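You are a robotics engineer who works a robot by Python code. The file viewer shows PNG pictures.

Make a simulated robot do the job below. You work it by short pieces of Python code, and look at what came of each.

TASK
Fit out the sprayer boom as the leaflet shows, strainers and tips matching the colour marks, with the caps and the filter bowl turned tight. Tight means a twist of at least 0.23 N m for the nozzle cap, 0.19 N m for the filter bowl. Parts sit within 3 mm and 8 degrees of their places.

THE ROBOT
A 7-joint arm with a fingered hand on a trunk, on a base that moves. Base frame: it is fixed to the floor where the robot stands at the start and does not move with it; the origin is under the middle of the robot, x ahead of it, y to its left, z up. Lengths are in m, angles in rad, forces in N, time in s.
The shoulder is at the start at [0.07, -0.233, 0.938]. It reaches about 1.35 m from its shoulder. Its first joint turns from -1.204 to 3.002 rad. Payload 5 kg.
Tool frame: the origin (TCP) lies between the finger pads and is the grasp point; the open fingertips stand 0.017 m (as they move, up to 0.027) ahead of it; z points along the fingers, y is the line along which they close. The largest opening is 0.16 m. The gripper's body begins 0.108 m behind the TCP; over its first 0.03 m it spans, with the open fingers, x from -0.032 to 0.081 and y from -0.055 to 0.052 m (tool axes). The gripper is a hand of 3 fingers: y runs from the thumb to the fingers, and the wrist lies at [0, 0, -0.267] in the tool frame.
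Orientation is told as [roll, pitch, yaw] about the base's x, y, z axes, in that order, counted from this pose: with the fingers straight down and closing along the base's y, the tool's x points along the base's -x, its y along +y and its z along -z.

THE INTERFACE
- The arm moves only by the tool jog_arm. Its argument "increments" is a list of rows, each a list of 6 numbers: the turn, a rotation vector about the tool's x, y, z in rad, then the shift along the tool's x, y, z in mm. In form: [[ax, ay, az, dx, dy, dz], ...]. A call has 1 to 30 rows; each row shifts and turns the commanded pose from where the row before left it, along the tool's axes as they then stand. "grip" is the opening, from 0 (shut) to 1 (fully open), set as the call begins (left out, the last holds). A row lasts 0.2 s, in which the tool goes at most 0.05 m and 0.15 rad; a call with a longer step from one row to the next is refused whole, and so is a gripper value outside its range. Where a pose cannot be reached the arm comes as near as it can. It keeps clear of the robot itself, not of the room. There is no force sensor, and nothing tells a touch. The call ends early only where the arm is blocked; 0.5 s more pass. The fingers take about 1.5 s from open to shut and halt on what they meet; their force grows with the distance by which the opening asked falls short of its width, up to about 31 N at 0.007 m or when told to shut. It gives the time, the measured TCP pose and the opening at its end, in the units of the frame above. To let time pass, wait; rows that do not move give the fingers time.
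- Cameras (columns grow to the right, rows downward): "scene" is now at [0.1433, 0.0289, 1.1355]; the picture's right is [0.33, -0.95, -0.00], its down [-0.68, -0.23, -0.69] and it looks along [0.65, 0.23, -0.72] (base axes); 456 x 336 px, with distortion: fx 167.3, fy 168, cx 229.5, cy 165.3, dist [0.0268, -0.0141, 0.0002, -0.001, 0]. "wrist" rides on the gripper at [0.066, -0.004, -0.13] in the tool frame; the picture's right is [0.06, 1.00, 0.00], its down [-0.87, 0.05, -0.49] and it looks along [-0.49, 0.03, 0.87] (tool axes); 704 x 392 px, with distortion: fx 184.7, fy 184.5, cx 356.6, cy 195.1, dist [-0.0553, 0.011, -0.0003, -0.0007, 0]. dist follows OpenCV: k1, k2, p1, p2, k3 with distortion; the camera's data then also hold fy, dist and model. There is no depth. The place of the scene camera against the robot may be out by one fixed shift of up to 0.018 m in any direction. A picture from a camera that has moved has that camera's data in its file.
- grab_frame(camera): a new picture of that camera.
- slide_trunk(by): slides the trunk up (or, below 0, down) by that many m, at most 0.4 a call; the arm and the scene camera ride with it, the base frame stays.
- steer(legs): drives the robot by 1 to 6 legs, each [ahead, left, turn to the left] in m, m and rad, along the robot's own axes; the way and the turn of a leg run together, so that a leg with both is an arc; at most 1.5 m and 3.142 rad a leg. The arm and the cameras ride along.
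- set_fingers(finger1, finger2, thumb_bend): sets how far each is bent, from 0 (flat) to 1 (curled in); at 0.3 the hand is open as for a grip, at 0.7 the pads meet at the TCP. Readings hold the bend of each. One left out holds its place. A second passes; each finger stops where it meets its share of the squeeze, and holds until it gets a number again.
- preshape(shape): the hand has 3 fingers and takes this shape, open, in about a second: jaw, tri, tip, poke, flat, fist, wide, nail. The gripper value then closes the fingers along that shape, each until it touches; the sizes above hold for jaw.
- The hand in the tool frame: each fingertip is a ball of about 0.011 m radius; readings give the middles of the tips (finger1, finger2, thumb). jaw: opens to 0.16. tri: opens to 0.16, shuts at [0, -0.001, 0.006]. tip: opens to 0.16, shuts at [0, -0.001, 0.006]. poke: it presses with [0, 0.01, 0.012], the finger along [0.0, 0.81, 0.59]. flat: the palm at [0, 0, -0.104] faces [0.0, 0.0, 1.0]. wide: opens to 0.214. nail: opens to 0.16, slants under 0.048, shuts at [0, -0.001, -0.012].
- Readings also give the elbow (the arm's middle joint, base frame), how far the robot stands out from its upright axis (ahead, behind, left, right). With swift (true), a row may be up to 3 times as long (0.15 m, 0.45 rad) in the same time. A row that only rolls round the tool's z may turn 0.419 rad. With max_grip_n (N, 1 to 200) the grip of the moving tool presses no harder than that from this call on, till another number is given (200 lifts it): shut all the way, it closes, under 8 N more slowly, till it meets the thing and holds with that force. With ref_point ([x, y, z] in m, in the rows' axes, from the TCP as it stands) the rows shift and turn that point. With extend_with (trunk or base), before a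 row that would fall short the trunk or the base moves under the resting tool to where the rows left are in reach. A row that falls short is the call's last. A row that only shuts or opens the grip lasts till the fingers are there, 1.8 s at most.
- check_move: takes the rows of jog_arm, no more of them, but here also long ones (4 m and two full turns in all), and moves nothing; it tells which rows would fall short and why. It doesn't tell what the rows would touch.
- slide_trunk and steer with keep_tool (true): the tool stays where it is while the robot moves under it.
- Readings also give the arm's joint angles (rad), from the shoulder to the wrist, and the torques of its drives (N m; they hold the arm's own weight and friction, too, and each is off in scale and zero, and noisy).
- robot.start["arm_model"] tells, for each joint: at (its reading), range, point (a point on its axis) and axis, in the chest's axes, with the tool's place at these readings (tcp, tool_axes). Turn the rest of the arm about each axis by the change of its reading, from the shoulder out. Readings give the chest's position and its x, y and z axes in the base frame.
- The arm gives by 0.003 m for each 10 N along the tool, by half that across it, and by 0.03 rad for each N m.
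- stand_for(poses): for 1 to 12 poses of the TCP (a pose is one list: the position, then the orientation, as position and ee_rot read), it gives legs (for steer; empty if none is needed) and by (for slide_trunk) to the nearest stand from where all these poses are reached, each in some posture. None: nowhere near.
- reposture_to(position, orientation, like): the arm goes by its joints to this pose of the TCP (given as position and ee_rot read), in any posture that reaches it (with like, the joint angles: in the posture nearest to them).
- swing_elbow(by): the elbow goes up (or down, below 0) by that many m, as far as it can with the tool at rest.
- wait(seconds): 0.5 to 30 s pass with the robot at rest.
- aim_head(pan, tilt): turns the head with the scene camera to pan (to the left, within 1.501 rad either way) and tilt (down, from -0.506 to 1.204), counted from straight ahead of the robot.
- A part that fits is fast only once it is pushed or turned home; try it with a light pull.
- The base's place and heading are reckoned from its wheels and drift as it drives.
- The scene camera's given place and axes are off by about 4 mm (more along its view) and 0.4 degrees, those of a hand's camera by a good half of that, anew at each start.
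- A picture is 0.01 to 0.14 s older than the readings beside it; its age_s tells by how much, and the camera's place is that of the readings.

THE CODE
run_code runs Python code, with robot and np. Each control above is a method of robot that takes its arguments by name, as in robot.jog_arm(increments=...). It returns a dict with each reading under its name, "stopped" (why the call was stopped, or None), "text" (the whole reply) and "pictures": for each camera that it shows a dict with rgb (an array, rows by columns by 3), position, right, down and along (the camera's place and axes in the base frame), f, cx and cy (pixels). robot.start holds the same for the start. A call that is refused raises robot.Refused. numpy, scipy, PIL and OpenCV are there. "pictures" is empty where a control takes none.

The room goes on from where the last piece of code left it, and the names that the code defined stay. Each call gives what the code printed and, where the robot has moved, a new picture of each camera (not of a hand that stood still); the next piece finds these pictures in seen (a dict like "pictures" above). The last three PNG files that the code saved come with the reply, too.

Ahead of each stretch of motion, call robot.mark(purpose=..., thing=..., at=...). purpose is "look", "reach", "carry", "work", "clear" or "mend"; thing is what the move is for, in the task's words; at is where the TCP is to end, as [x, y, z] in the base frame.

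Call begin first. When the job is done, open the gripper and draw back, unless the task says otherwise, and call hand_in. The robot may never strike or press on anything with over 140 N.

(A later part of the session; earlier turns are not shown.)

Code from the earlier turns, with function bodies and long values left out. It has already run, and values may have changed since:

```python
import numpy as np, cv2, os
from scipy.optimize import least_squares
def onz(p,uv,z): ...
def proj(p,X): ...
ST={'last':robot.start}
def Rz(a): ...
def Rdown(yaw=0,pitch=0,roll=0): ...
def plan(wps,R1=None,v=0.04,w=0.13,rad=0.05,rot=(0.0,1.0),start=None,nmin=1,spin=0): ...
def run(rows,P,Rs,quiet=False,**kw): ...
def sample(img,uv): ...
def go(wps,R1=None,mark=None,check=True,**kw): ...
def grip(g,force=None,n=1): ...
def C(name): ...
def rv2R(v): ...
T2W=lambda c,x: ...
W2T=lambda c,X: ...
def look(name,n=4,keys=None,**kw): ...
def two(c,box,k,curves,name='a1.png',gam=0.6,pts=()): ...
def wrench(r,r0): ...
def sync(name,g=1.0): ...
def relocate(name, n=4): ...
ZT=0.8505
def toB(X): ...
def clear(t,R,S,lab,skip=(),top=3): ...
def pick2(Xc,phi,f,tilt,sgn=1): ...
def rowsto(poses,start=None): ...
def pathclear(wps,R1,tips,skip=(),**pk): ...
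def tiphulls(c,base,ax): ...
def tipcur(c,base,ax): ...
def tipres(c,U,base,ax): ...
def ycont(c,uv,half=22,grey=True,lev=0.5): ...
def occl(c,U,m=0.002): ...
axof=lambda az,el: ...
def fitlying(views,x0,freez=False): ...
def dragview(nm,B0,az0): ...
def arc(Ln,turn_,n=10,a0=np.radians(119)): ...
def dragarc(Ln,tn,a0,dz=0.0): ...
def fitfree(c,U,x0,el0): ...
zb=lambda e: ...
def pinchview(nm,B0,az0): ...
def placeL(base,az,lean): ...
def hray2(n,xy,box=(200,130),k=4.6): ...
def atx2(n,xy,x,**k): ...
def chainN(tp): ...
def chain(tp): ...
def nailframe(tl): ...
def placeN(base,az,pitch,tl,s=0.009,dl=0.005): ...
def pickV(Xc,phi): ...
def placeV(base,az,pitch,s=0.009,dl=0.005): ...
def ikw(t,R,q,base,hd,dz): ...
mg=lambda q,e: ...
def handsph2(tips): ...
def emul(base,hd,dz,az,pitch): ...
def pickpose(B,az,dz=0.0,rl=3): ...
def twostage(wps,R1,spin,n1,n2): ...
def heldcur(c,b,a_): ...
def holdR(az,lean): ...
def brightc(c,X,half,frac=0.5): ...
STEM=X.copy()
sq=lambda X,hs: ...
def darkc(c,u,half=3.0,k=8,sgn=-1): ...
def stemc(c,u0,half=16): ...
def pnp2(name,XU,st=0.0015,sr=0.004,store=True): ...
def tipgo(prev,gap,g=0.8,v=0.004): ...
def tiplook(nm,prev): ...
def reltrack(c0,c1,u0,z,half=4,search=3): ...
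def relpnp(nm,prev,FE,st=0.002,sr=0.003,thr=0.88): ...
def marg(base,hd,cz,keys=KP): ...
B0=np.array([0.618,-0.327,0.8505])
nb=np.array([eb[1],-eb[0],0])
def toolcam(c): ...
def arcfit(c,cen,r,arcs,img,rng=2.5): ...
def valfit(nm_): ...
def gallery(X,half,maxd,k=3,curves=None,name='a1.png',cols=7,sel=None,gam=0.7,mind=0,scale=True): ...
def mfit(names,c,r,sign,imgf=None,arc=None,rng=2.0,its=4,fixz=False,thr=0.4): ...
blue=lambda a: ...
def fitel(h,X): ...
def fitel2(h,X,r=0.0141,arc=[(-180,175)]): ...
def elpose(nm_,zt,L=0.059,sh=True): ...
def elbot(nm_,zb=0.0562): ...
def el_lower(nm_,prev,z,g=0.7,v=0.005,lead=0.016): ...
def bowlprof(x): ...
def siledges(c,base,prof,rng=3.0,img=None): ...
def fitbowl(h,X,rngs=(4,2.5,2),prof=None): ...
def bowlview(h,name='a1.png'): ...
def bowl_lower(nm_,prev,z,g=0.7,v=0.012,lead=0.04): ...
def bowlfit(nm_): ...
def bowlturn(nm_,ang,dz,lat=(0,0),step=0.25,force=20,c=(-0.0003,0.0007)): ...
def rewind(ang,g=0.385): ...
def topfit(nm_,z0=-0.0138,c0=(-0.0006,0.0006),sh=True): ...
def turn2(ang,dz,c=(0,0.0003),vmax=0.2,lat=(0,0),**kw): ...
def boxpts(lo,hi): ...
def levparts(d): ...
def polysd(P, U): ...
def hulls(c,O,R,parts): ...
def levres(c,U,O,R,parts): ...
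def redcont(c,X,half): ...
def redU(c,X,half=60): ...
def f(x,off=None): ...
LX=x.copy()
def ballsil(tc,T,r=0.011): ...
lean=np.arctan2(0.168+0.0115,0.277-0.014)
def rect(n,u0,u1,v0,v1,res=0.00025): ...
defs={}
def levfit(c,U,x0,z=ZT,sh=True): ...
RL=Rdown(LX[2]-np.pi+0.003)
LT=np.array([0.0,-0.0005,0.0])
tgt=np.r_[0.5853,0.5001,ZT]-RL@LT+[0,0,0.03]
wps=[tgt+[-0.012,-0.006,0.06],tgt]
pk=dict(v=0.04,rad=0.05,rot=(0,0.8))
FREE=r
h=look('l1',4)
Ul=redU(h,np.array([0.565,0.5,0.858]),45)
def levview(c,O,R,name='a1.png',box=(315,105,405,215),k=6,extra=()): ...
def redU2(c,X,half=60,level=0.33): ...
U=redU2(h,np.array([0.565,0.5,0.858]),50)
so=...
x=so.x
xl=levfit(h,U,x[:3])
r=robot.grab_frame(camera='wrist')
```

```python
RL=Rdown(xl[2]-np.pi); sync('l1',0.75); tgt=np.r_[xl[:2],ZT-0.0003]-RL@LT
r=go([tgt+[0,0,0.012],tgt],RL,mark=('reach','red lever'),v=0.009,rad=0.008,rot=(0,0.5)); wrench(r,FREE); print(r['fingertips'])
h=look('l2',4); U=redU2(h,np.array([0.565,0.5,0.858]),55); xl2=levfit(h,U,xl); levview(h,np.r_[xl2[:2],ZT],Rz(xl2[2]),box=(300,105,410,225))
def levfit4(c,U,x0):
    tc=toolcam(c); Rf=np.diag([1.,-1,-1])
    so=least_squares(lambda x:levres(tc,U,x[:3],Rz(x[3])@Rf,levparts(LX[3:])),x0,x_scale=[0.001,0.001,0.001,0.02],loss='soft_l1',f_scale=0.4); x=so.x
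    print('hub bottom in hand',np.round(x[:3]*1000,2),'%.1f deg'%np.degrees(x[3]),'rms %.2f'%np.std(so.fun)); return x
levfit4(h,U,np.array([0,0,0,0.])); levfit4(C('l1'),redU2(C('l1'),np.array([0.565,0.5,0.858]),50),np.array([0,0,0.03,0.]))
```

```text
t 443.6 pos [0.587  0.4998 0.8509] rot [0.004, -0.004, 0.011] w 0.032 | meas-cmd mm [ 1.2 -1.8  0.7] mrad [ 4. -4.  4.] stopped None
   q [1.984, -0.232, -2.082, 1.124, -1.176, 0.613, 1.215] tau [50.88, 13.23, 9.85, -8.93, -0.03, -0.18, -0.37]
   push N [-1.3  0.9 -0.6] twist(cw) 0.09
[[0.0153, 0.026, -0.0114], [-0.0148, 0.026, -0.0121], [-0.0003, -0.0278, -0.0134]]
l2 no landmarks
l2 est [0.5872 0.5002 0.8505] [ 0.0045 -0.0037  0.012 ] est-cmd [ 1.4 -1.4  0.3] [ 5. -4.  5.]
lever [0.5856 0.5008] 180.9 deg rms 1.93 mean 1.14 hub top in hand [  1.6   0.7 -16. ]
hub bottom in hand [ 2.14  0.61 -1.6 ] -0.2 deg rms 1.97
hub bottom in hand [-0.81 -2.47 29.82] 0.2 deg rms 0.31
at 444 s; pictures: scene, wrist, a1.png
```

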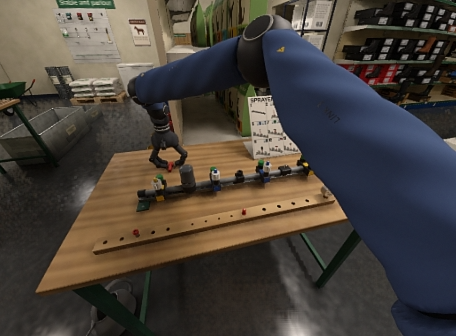

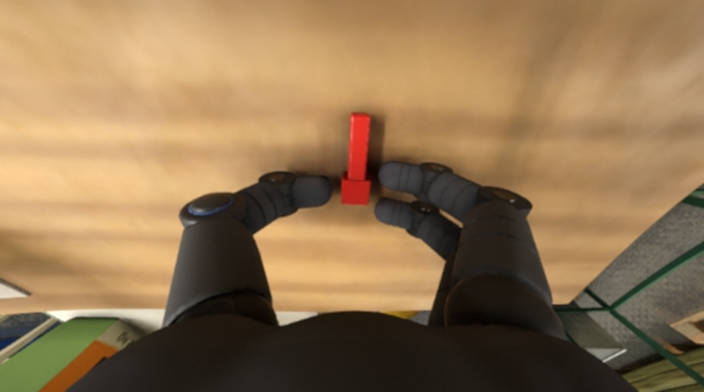

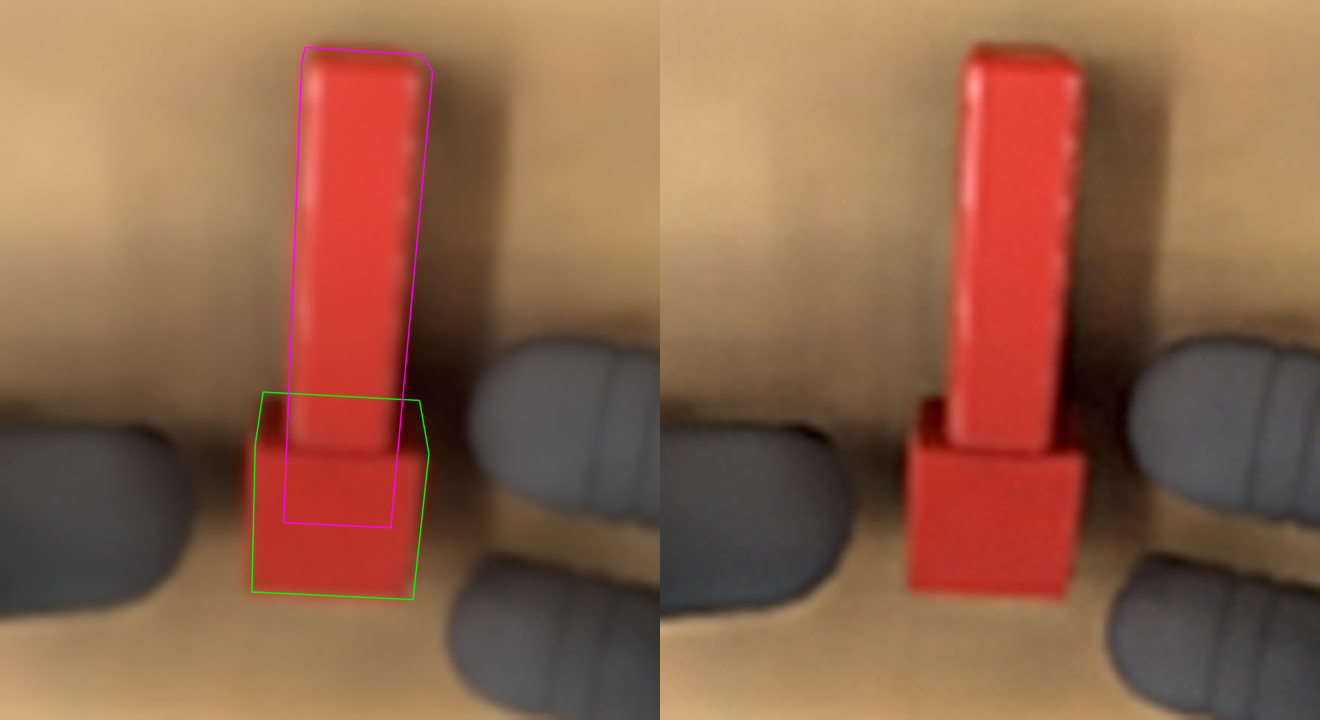

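```python
pc,_=ST['cmd']
r=go([pc+[-0.0012,0.0005,-0.0018]],mark=('reach','red lever'),v=0.002,nmin=2); w=wrench(r,FREE)
def levtop(nm_,x0,tilt=False,zfix=False,sh=True,extra=()):
    c=C(nm_); tc=toolcam(c); a=c['rgb'].astype(float); img=a[...,0]-a[...,1]; Rf=np.diag([1.,-1,-1]); x=np.array(x0,float)
    hw,w2,L,H=0.0098,0.0058,0.0505,0.016
    segs=[((0.013,w2),(0.047,w2),(0,1),14),((0.013,-w2),(0.047,-w2),(0,-1),14),((L,-0.003),(L,0.003),(1,0),5),((-hw,-0.007),(-hw,0.007),(-1,0),9),((-0.007,hw),(0.007,hw),(0,1),8),((-0.007,-hw),(0.007,-hw),(0,-1),8)]
    Pm=np.array([np.r_[np.array(p)+(np.array(q)-p)*t,H] for p,q,n,k in segs for t in np.linspace(0,1,k)]); Nm=np.array([np.r_[n,0] for p,q,n,k in segs for t in range(k)])
    def pose(x): return x[:3],Rz(x[3])@(rv2R(np.array([0,x[4],0])) if tilt else np.eye(3))@Rf
    for it in range(4):
        O,R=pose(x); U=proj(tc,O+Pm@R.T); N=proj(tc,O+(Pm+Nm*0.001)@R.T)-U; N/=np.linalg.norm(N,axis=1)[:,None]
        s=np.arange(-3,3.01,0.1) if it<2 else np.arange(-2,2.01,0.1); pr=np.array([sample(img,U+N*t) for t in s]).T; g=np.clip(-np.gradient(pr,axis=1),0,None)**2; E=U+N*((g*s).sum(1)/(g.sum(1)+1e-9))[:,None]
        def f_(y):
            O,R=pose(y); return np.r_[((proj(tc,O+Pm@R.T)-E)*N).sum(1),(y[2]-x0[2])*(1e5 if zfix else 100)]
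        so=least_squares(f_,x,x_scale=[0.001,0.001,0.001,0.02,0.02][:len(x)],loss='soft_l1',f_scale=0.2); x=so.x
    O,R=pose(x); print(nm_,'hub bottom in hand',np.round(O*1000,2),'deg',np.round(np.degrees(x[3:]),1),'rms %.2f'%np.std(so.fun[:-1]))
    if sh: two(c,(300,105,410,225),6,[np.vstack([P,P[:1]]) for P in hulls(tc,O,R,levparts([0.0196,0.0196,H,0.0116,L,0.001,H]))]+list(extra),pts=[E],gam=0.8)
    return O,R,x
levtop('l1',[-0.0008,-0.0025,0.03,0],sh=False); levtop('l2',[0.0015,0.0003,0,0],sh=False); levtop('l2',[0.0015,0.0003,0,0],sh=False,zfix=True)
h=look('l3',4); O,R_,x=levtop('l3',[0.0005,0,-0.0012,0],zfix=True)
if abs(O[0])<0.0013 and abs(O[1]+0.0005)<0.0016:
    r=grip(0,7); wrench(r,FREE); h=look('l4',4); O,R_,x=levtop('l4',x,zfix=True)
else: print('NOT CLOSED')
```

```text
t 444.1 pos [0.5859 0.5009 0.8493] rot [0.004, -0.004, 0.011] w 0.032 | meas-cmd mm [ 1.3 -1.2  0.9] mrad [ 4. -4.  4.] stopped None
   q [1.983, -0.234, -2.08, 1.126, -1.175, 0.611, 1.216] tau [50.71, 12.54, 9.99, -9.17, -0.14, -0.19, -0.39]
   push N [-1.4  0.8 -0.2] twist(cw) 0.07
l1 hub bottom in hand [ 0.59 -2.64 26.85] deg [-0.2] rms 0.14
l2 hub bottom in hand [ 3.21  0.03 -3.19] deg [-0.] rms 0.11
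l2 hub bottom in hand [ 1.88  0.11 -0.  ] deg [-0.] rms 0.29
l3 no landmarks
l3 est [0.5856 0.501  0.8487] [ 0.0037 -0.0032  0.0111] est-cmd [ 1.  -1.1  0.3] [ 4. -3.  5.]
l3 hub bottom in hand [ 1.03 -1.12 -1.2 ] deg [0.] rms 0.30
t 445.4 pos [0.586  0.5008 0.8493] rot [0.004, -0.004, 0.011] w 0.0155 | meas-cmd mm [ 1.4 -1.3  0.9] mrad [ 4. -4.  4.] stopped None
   q [1.983, -0.234, -2.08, 1.126, -1.175, 0.611, 1.216] tau [50.18, 13.05, 10.15, -9.18, -0.06, -0.18, -0.41]
   tips [[0.0152, 0.0172, -0.0116], [-0.0154, 0.0162, -0.0114], [-0.0003, -0.0209, -0.0135]] [0.72, 0.72, 0.56]
   push N [-1.2  0.9 -0.4] twist(cw) 0.05
l4 no landmarks
l4 est [0.5857 0.5009 0.8487] [ 0.0036 -0.0032  0.0111] est-cmd [ 1.1 -1.2  0.3] [ 4. -3.  5.]
l4 hub bottom in hand [ 1.36 -1.6  -1.2 ] deg [-1.1] rms 0.30
at 445 s; pictures: scene, wrist, a1.png
```

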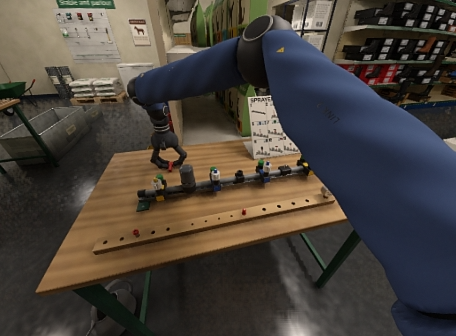

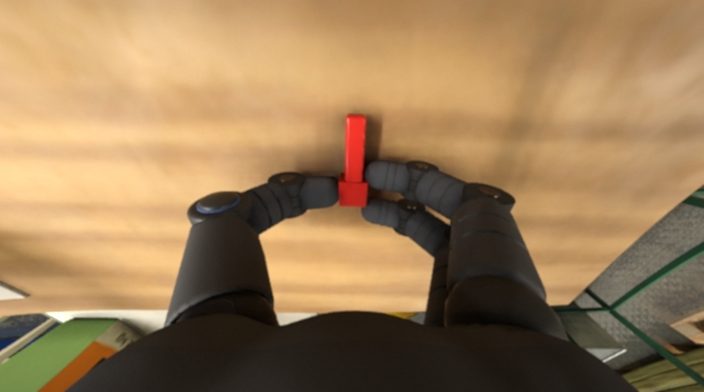

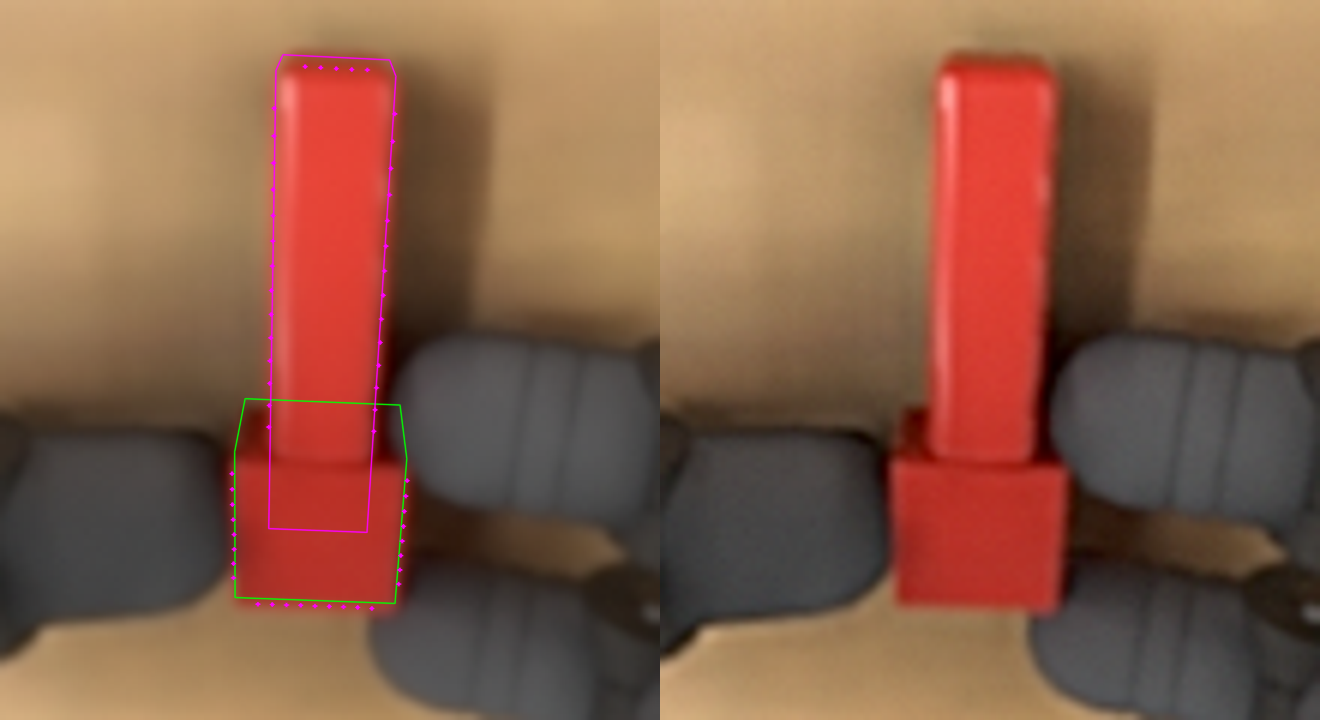

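```python
tc=toolcam(h)
for z in (-0.0162,-0.0172,-0.0182): print(z,np.round(onz(tc,np.array([352.9,181.5]),z)*1000,1),np.round(onz(tc,np.array([352.4,205.3]),z)*1000,1))
c=C('l0'); print('board corner',onz(c,np.array([157,158.]),ZT),onz(c,np.array([177,235.]),ZT))
LH=np.array([0.0008,-0.0016,-0.0013]); LA=np.radians(-1.1)
def yawfor(LA): return Rdown(0.085+np.pi/2+LA)
RS=yawfor(LA); print('handle azimuth',np.degrees(np.arctan2(*(RS@Rz(LA)@[1,0,0])[[1,0]])))
pc,_=ST['cmd']; tgt=STEM+[0,0,0.005]-RS@LH
wps=[pc+[0,0,0.085],np.array([0.485,0.34,1.005]),np.array([0.435,0.06,1.005]),tgt+[0,0,0.05],tgt]; pk=dict(v=0.035,w=0.12,rad=0.04,rot=(0.15,0.8))
rows,P,Rs=plan(wps,RS,**pk); print(len(rows))
S,lab=handsph2(ST['last']['fingertips']); S=np.vstack([S]+[np.r_[LH+[s,0,-0.008],0.009] for s in (0,0.015,0.03,0.045)]); lab=lab+['lev']*4
print(sorted((float(clear(P[i],Rs[i],S,lab,skip=[('','table')],top=1)[0][0]),i,clear(P[i],Rs[i],S,lab,skip=[('','table')],top=1)[0][1:]) for i in range(len(P)))[:5])
nbd=np.array([-nb[0]*np.cos(lean),-nb[1]*np.cos(lean),np.sin(lean)])
print('board',min(((((P[i]+S[:,:3]@Rs[i].T)-B0)@nbd-S[:,3]).min(),i) for i in range(len(P)) if P[i][1]<0.3))
print(clear(STEM+[0,0,-0.0145]-RS@LH,RS,S,lab,skip=[('lev','vblock'),('lev','stem')],top=5))
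```

```text
-0.0162 [  9.8  -1.8 -16.2] [ -9.7  -1.1 -16.2]
-0.0172 [ 10.3  -1.8 -17.2] [ -9.   -1.1 -17.2]
-0.0182 [ 10.8  -1.8 -18.2] [ -8.4  -1.1 -18.2]
board corner [0.5779 0.0969 0.8505] [0.765  0.1061 0.8505]
handle azimuth -85.129858741388
23
[(1.5, 23, ('stem', 'lev')), (12.5, 22, ('stem', 'lev')), (38.7, 21, ('stem', 'lev')), (43.5, 18, ('tip3', 'f2dist')), (45.0, 19, ('tip3', 'f2dist'))]
board (np.float64(0.12206372512719633), 11)
[(np.float64(-0.4), 'vblock', 'f2ball'), (np.float64(3.0), 'pipe', 'lev'), (np.float64(4.8), 'stem', 'thball'), (np.float64(31.0), 'bar', 'lev'), (np.float64(34.9), 'block4', 'lev')]
at 445 s; pictures: none, as the robot has not moved
```

```python
pc,Rc=ST['cmd']; pre=[0.003,0.007,0.008]
rows,P,Rs=plan(wps,RS,start=(pc+[0,0,sum(pre)],Rc),**pk)
rows=[list(map(float,np.r_[0,0,0,Rc.T@[0,0,d*1000]])) for d in pre]+rows; P=np.vstack([[pc+[0,0,s] for s in np.r_[0,np.cumsum(pre)[:-1]]],P]); Rs=[Rc]*3+Rs
ck=robot.check_move(increments=rows); assert 'every row is in reach' in ck['text'],ck['text']
robot.mark(purpose='carry',thing='red lever',at=[float(x) for x in P[-1]])
r=run(rows,P,Rs,grip=0,max_grip_n=10); print(r['fingertips']); FREE=r
h=look('l5',6); O,R_,x=levtop('l5',np.r_[LH,LA],zfix=True,extra=[proj(h,sq(STEM,0.00375)),proj(h,sq(np.r_[STEM[:2],0.903],0.016))]); levtop('l5',np.r_[LH,LA],sh=False); levtop('l4',np.r_[LH,LA],sh=False)
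print('hub - stem',(T2W(h,LH)-STEM)*1000)
```

```text
t 451.7 pos [0.4221 0.0056 0.9197] rot [0.0, -0.004, 1.636] w 0.0128 | meas-cmd mm [ 0.5 -1.8 -1.5] mrad [ 4.  0. -1.] stopped None
   q [2.288, 0.611, -2.253, 1.887, -1.176, 0.468, -0.62] tau [40.71, -9.17, 13.17, -7.15, -0.21, -0.24, -0.36]
[[0.0148, 0.0164, -0.0123], [-0.0154, 0.0162, -0.0114], [0.0005, -0.0197, -0.0134]]
  pnp [ 0.7  0.1  0.7  0.1 -0.1  0.9] lab4(-0.1,-0.0) lab3(-0.1,0.2) val3(0.2,-0.0)
l5 est [0.4223 0.0059 0.9201] [-0.0007 -0.0034  1.6368] est-cmd [ 0.7 -1.5 -1.1] [ 3. -0.  0.]
l5 hub bottom in hand [ 0.04 -0.62 -1.3 ] deg [-1.7] rms 0.23
l5 hub bottom in hand [ 3.3  -0.94 -6.16] deg [-1.5] rms 0.27
l4 hub bottom in hand [ 2.48 -1.6  -4.77] deg [-1.1] rms 0.07
hub - stem [ 0.671  -1.4714  3.8539]
at 452 s; pictures: scene, wrist, a1.png
```

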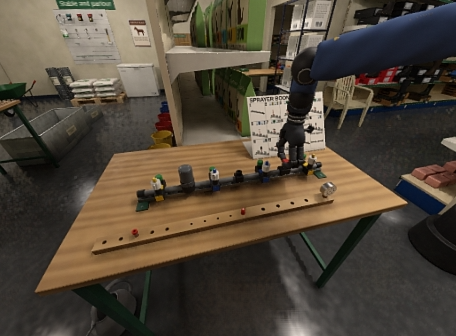

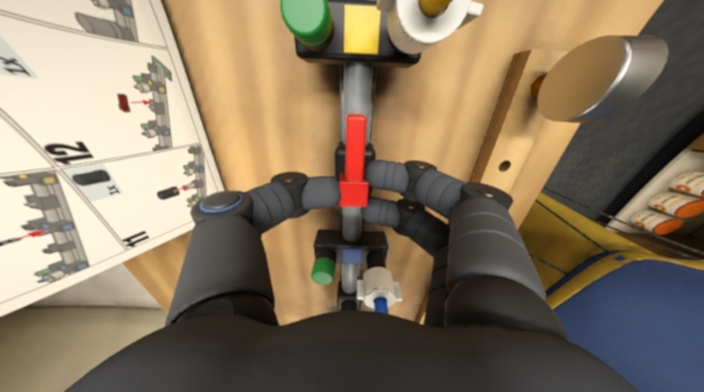

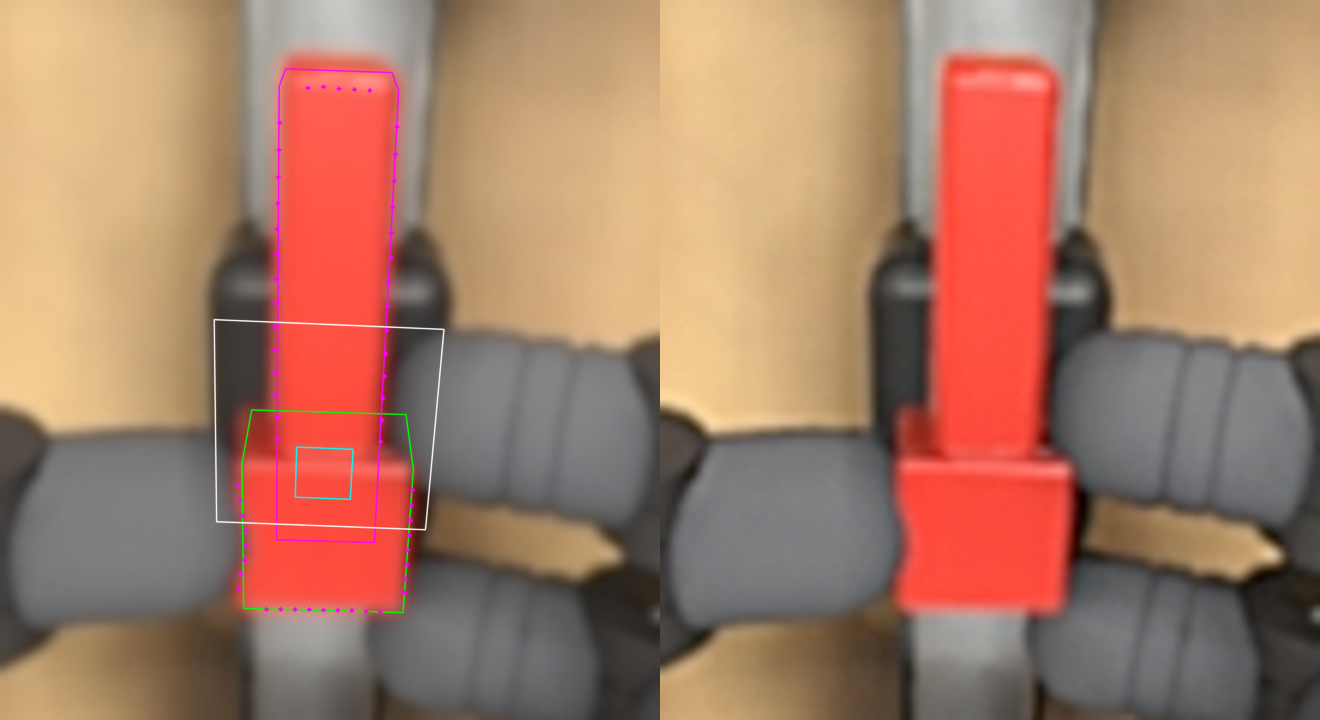

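```python
LH=np.array([0.0005,-0.0007,-0.0013]); LA=np.radians(-1.6); RS=yawfor(LA); print((T2W(h,LH)-STEM)*1000)
def lev_lower(nm_,prev,dz,g=0.8,v=0.002,lead=0.006,**kw):
    h=sync(prev,g); tgt=STEM+[0,0,dz]-RS@LH
    r=go([tgt+[0,0,lead],tgt],RS,mark=('work','red lever'),v=v,rad=0.001,rot=(0,0.25),**kw); wrench(r,FREE); print(r['fingertips'])
    return levlook(nm_)
def levlook(nm_):
    h=look(nm_,6); O,R_,x=levtop(nm_,np.r_[LH,LA],zfix=True,extra=[proj(h,sq(STEM,0.00375)),proj(h,sq(np.r_[STEM[:2],0.903],0.016))]); print('hub - stem',np.round((T2W(h,LH)-STEM)*1000,2)); return h
h=lev_lower('l6','l5',0.0012,lead=0.0015)
```

```text
[-0.2468 -1.2314  3.8543]
t 452.4 pos [0.4236 0.0064 0.9168] rot [0.0, -0.003, 1.626] w 0.0128 | meas-cmd mm [ 1.1 -0.8 -0.6] mrad [ 3.  0. -2.] stopped None
   q [2.283, 0.611, -2.253, 1.883, -1.175, 0.466, -0.613] tau [41.63, -8.11, 12.97, -7.12, -0.15, -0.28, -0.43]
   push N [-0.  -0.4  0.1] twist(cw) -0.07
[[0.0148, 0.0164, -0.0123], [-0.0154, 0.0162, -0.0114], [0.0005, -0.0197, -0.0134]]
  pnp [ 0.4 -0.6  1.   0.1 -0.   2. ] lab4(-0.2,-0.1) lab3(0.1,0.4) val3(0.2,-0.1)
l6 est [0.4235 0.0065 0.9182] [-0.     -0.0031  1.628 ] est-cmd [ 0.9 -0.6  0.8] [3. 0. 0.]
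l6 hub bottom in hand [ 0.02 -0.6  -1.3 ] deg [-1.8] rms 0.23
hub - stem [ 0.94 -0.64  2.01]
at 452 s; pictures: scene, wrist, a1.png
```

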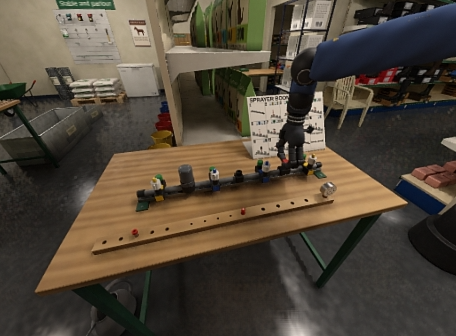

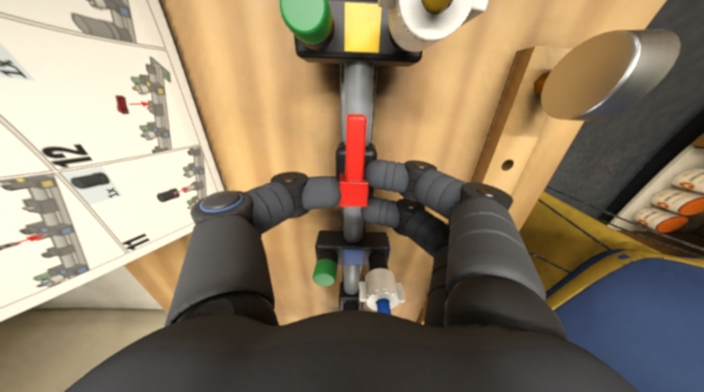

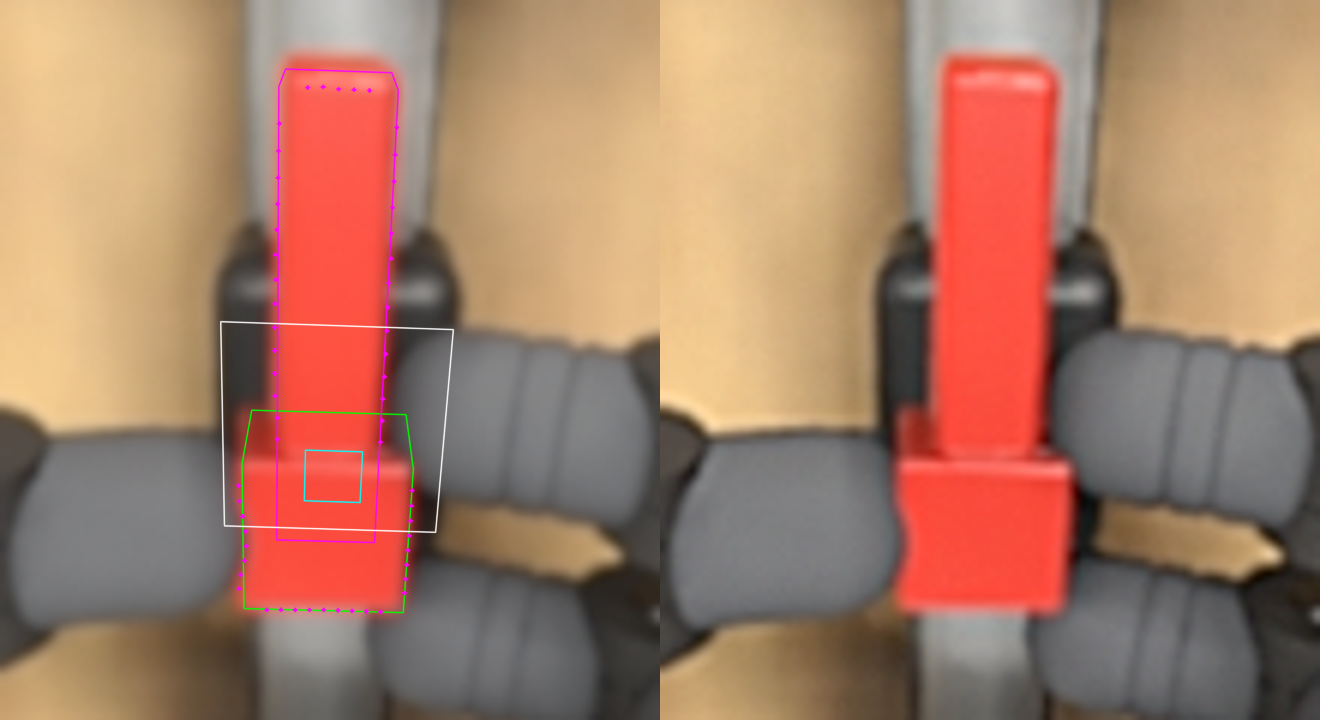

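```python
FREE=ST['last']; pc,_=ST['cmd']; p1=pc+[-0.0009,0.0006,-0.0007]
r=go([p1,p1+[0,0,-0.0053]],mark=('work','red lever'),v=0.0015,rad=0.0005); wrench(r,FREE); print(r['fingertips']); h=levlook('l7')
```

```text
t 454.1 pos [0.4232 0.0067 0.9127] rot [0.0, -0.003, 1.626] w 0.0131 | meas-cmd mm [ 1.6 -1.1  1.3] mrad [ 3.  0. -2.] stopped None
   q [2.276, 0.611, -2.251, 1.888, -1.171, 0.457, -0.606] tau [40.06, -8.94, 13.86, -6.44, 0.57, 0.01, -0.42]
   push N [-0.2  2.5 -1.4] twist(cw) 0.01
[[0.0148, 0.0164, -0.0123], [-0.0149, 0.0151, -0.0118], [0.0005, -0.0197, -0.0134]]
  pnp [ 0.1  0.6  0.4  0.1 -0.  -0.1] lab3(-0.1,0.1) val3(0.1,-0.0)
l7 est [0.4218 0.0077 0.9126] [ 0.0001 -0.0031  1.6267] est-cmd [ 0.2 -0.1  1.2] [ 3.  0. -1.]
l7 hub bottom in hand [-0.16 -0.74 -1.3 ] deg [-2.7] rms 0.29
hub - stem [-0.71  0.51 -3.64]
at 454 s; pictures: scene, wrist, a1.png
```

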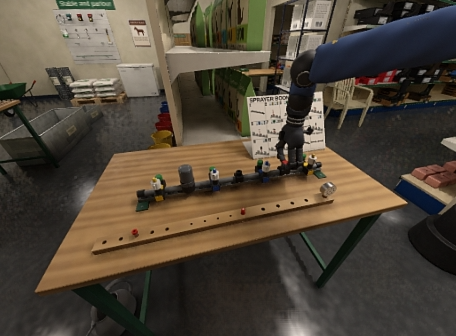

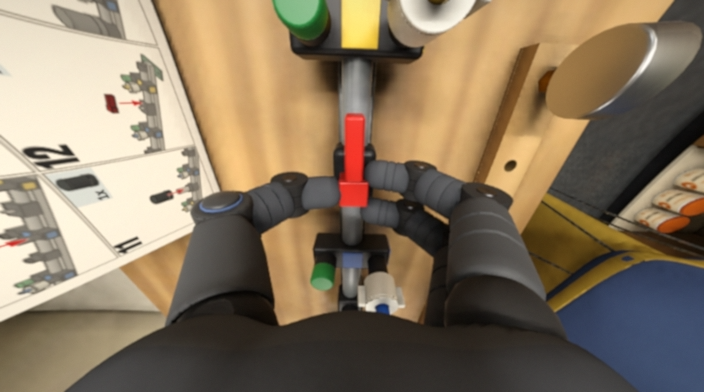

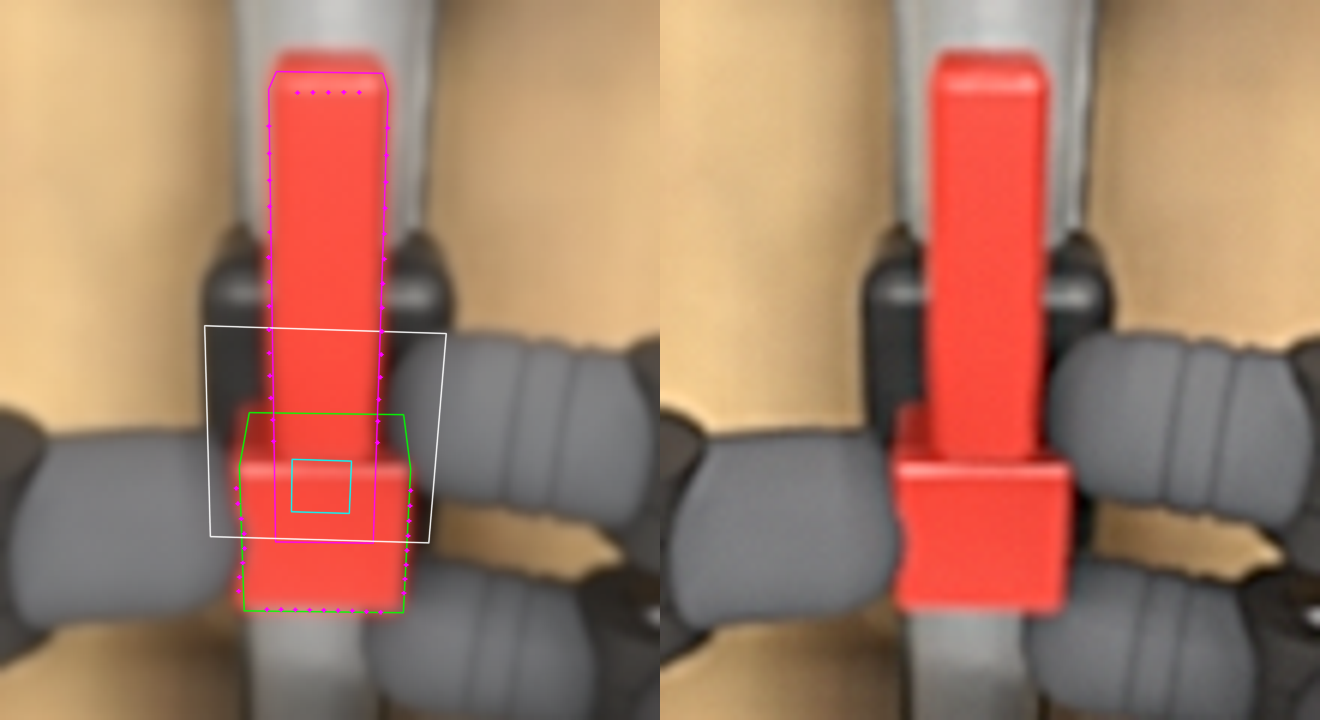

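```python
pc,_=ST['cmd']; p1=pc+[0.0003,-0.0009,-0.001]
r=go([p1,p1+[0,0,-0.0065]],mark=('work','red lever'),v=0.002,rad=0.0005,grip=0,max_grip_n=14); wrench(r,FREE); print(r['fingertips']); h=levlook('l8')
```

```text
t 455.5 pos [0.4228 0.0077 0.904 ] rot [-0.001, -0.003, 1.626] w 0.012 | meas-cmd mm [0.9 0.8 0.1] mrad [ 3. -1. -2.] stopped None
   q [2.267, 0.614, -2.251, 1.894, -1.166, 0.445, -0.602] tau [40.49, -8.09, 13.24, -6.77, -0.08, -0.11, -0.44]
   push N [-0.4  0.5 -0.4] twist(cw) -0.01
[[0.0148, 0.0164, -0.0123], [-0.0146, 0.0136, -0.0122], [0.0005, -0.0197, -0.0134]]
  pnp [-0.6  0.2  0.2  0.1 -0.1  0.2] val3(0.1,0.0)
l8 est [0.4214 0.0081 0.9039] [-0.0004 -0.0045  1.6269] est-cmd [-0.6  1.2  0. ] [ 5. -0. -1.]
l8 hub bottom in hand [ 0.13 -1.2  -1.3 ] deg [-3.1] rms 0.27
hub - stem [ -1.18   0.91 -12.29]
at 456 s; pictures: scene, wrist, a1.png
```

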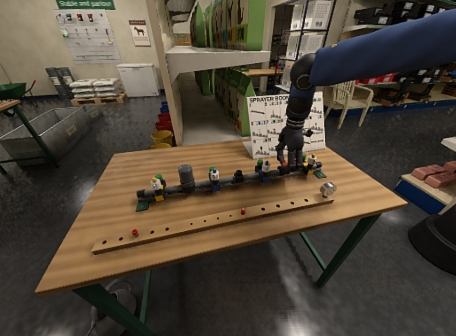

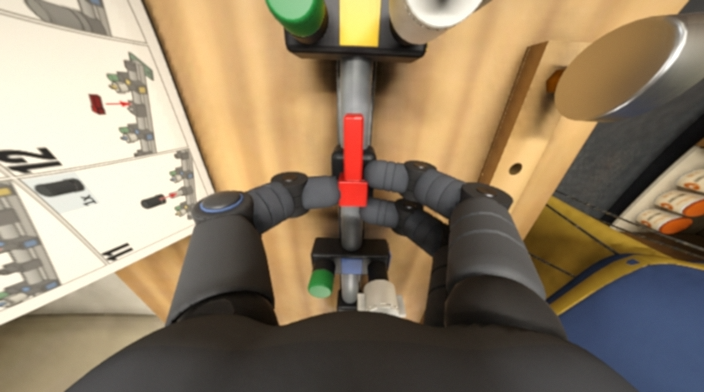

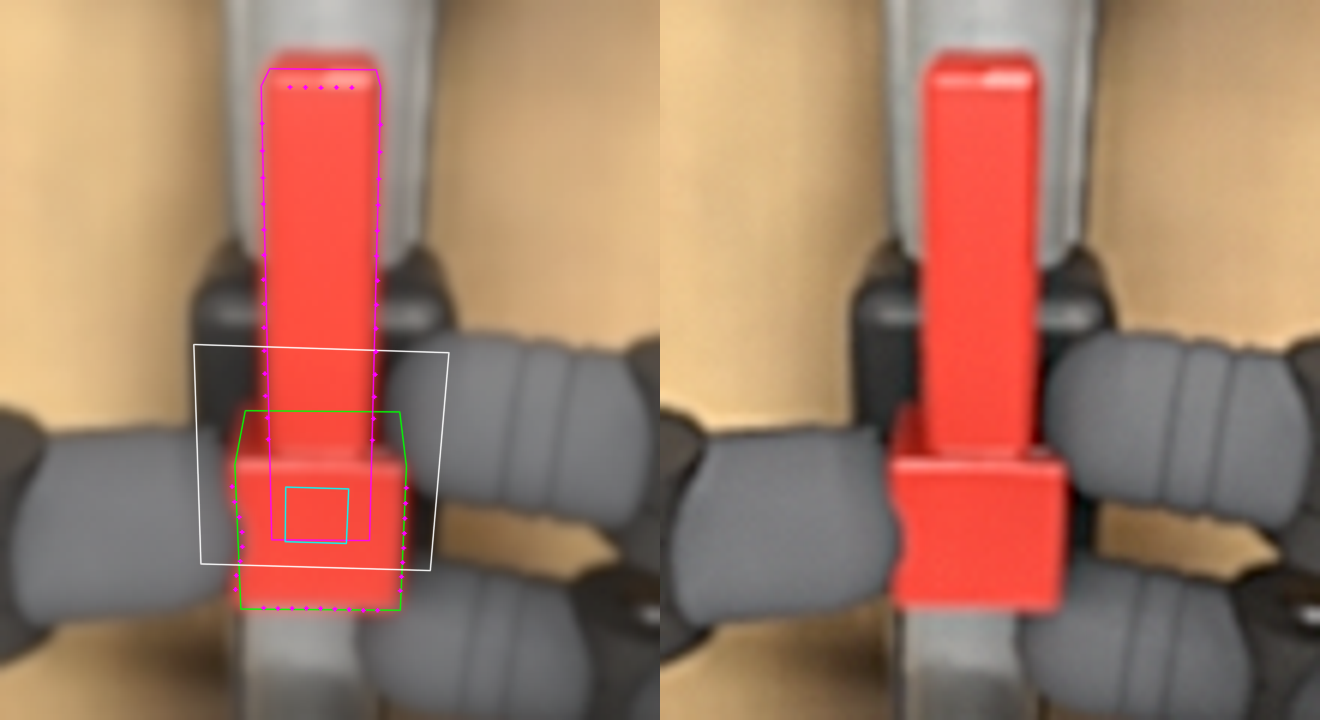

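```python
pc,_=ST['cmd']
r=go([pc+[0.0002,-0.0002,-0.0042]],mark=('work','red lever'),v=0.002); wrench(r,FREE); print(r['fingertips']); h=levlook('l9')
```

```text
t 456.6 pos [0.4231 0.0078 0.9007] rot [-0.001, -0.003, 1.626] w 0.0124 | meas-cmd mm [1.  1.1 1. ] mrad [ 3. -1. -2.] stopped None
   q [2.26, 0.614, -2.251, 1.892, -1.164, 0.44, -0.602] tau [39.43, -8.54, 12.03, -7.22, 0.24, -0.62, -0.5]
   push N [ 1.9  0.5 -3.5] twist(cw) -0.07
[[0.0148, 0.0164, -0.0123], [-0.0146, 0.0136, -0.0122], [0.0005, -0.0197, -0.0134]]
  pnp [-0.   0.3  0.   0.  -0.  -0. ] lab3(-0.2,0.1) val3(0.1,-0.0)
l9 est [0.4219 0.0077 0.901 ] [-0.0008 -0.0032  1.6267] est-cmd [-0.3  1.1  1.3] [ 3. -1. -1.]
l9 hub bottom in hand [ 0.07 -0.9  -1.3 ] deg [-3.2] rms 0.26
hub - stem [ -0.66   0.56 -15.23]
at 457 s; pictures: scene, wrist, a1.png
```

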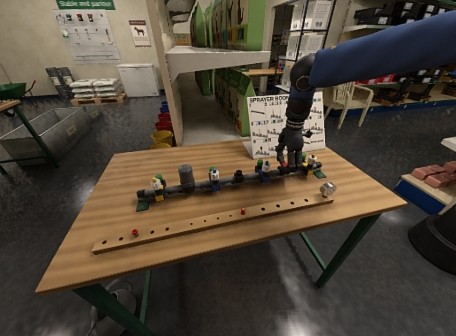

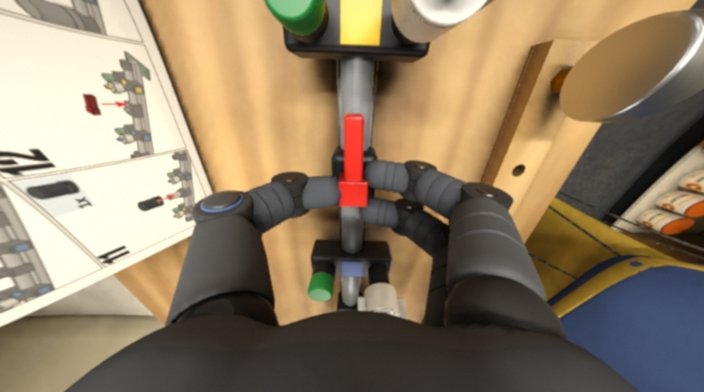

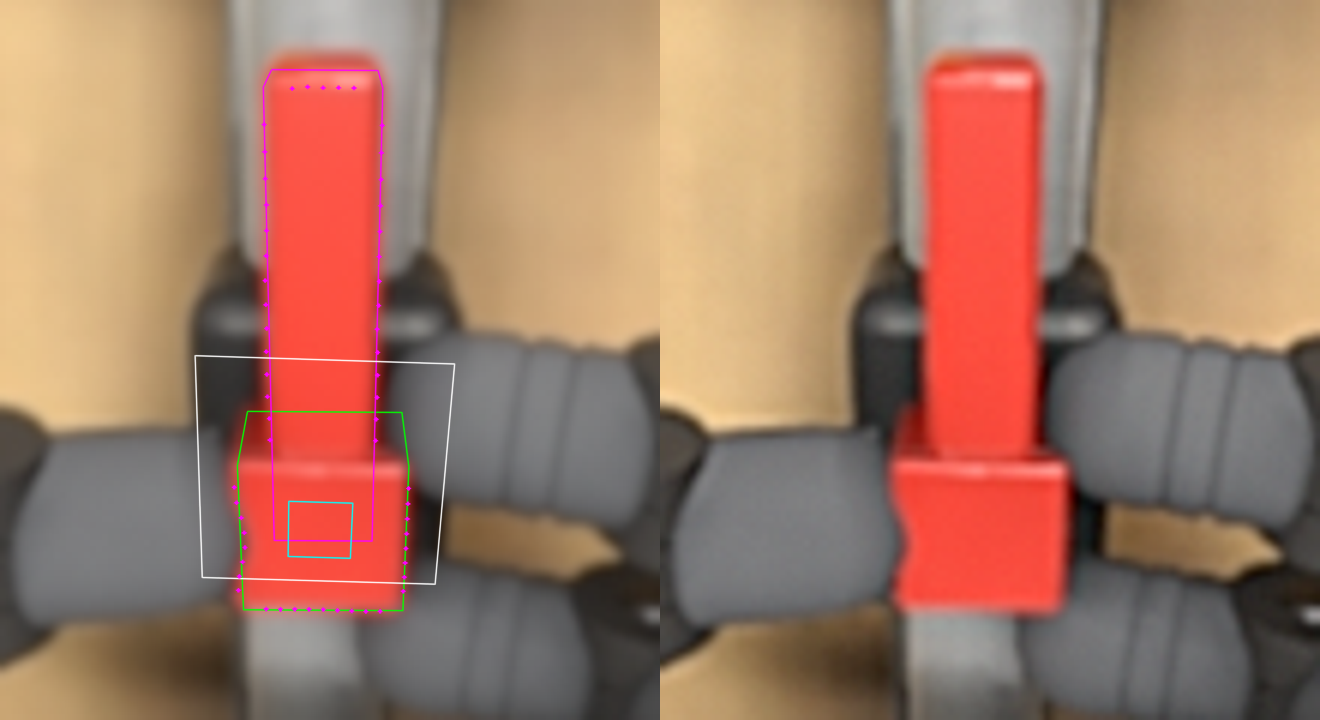

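```python
pc,_=ST['cmd']
r=go([pc+[-0.0003,0,-0.0035]],mark=('work','red lever'),v=0.002,grip=0,max_grip_n=20); wrench(r,FREE); print(r['fingertips']); h=levlook('l10')
```

```text
t 457.2 pos [0.4234 0.0066 0.8998] rot [-0.001, -0.003, 1.626] w 0.0137 | meas-cmd mm [ 1.6 -0.1  3.6] mrad [ 3. -1. -2.] stopped None
   q [2.258, 0.614, -2.253, 1.892, -1.164, 0.438, -0.604] tau [33.55, -8.21, 8.31, -5.32, -0.45, -0.65, -0.5]
   push N [  1.   -1.2 -11.4] twist(cw) -0.07
[[0.0146, 0.0158, -0.013], [-0.0152, 0.0142, -0.0128], [0.0002, -0.0197, -0.0142]]
  pnp [-0.   0.5  0.2  0.1  0.  -0. ] lab3(-0.1,0.2) val3(0.1,-0.1)
l10 est [0.4218 0.0079 0.8999] [-0.0008 -0.0033  1.6261] est-cmd [0.  1.3 3.6] [ 3. -1. -2.]
l10 hub bottom in hand [-0.44 -0.67 -1.3 ] deg [-3.3] rms 0.27
hub - stem [ -0.7    0.75 -16.37]
at 457 s; pictures: scene, wrist, a1.png
```

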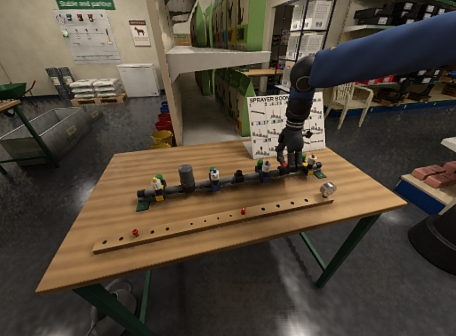

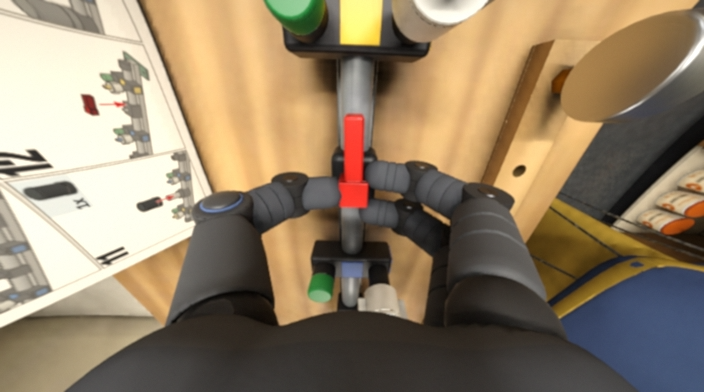

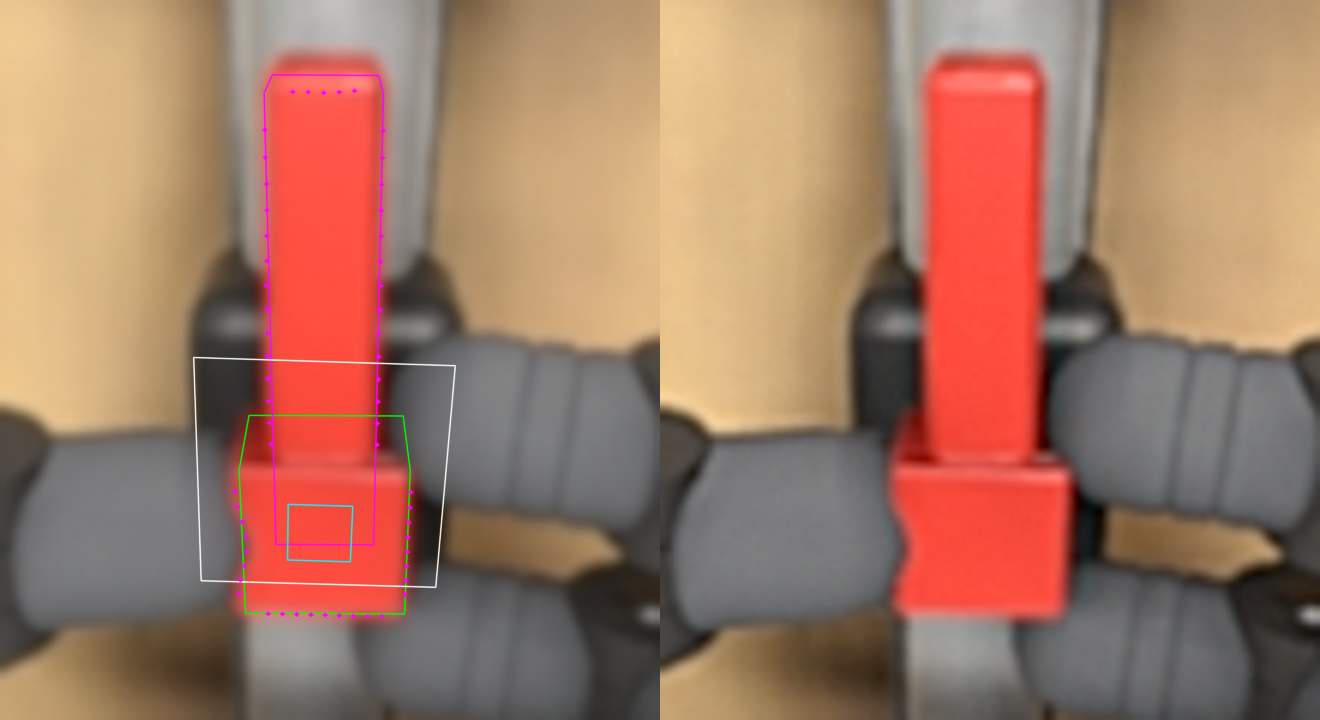

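```python
pc,_=ST['cmd']
r=go([pc+[0.0002,0.0004,0.007]],mark=('work','red lever'),v=0.004); wrench(r,FREE); print(r['fingertips']); h=levlook('l11')
```

```text
t 458.1 pos [0.4224 0.0067 0.9015] rot [0.0, -0.005, 1.626] w 0.0119 | meas-cmd mm [ 0.4 -0.4 -1.7] mrad [ 5.  0. -2.] stopped None
   q [2.262, 0.614, -2.25, 1.892, -1.168, 0.443, -0.604] tau [43.21, -8.1, 14.46, -7.38, -0.21, -0.34, -0.4]
   push N [-0.5  0.2  2.9] twist(cw) 0.03
[[0.0148, 0.0154, -0.0121], [-0.0156, 0.0147, -0.0115], [0.0002, -0.0196, -0.0134]]
  pnp [-0.2  0.1  0.1  0.  -0.   0.1] val3(0.0,0.0)
l11 est [0.4218 0.0073 0.9017] [ 0.0001 -0.0048  1.6259] est-cmd [-0.3  0.2 -1.5] [ 5.  0. -2.]
l11 hub bottom in hand [ 0.16 -0.7  -1.3 ] deg [-3.2] rms 0.28
hub - stem [ -0.76   0.13 -14.5 ]
at 458 s; pictures: scene, wrist, a1.png
```

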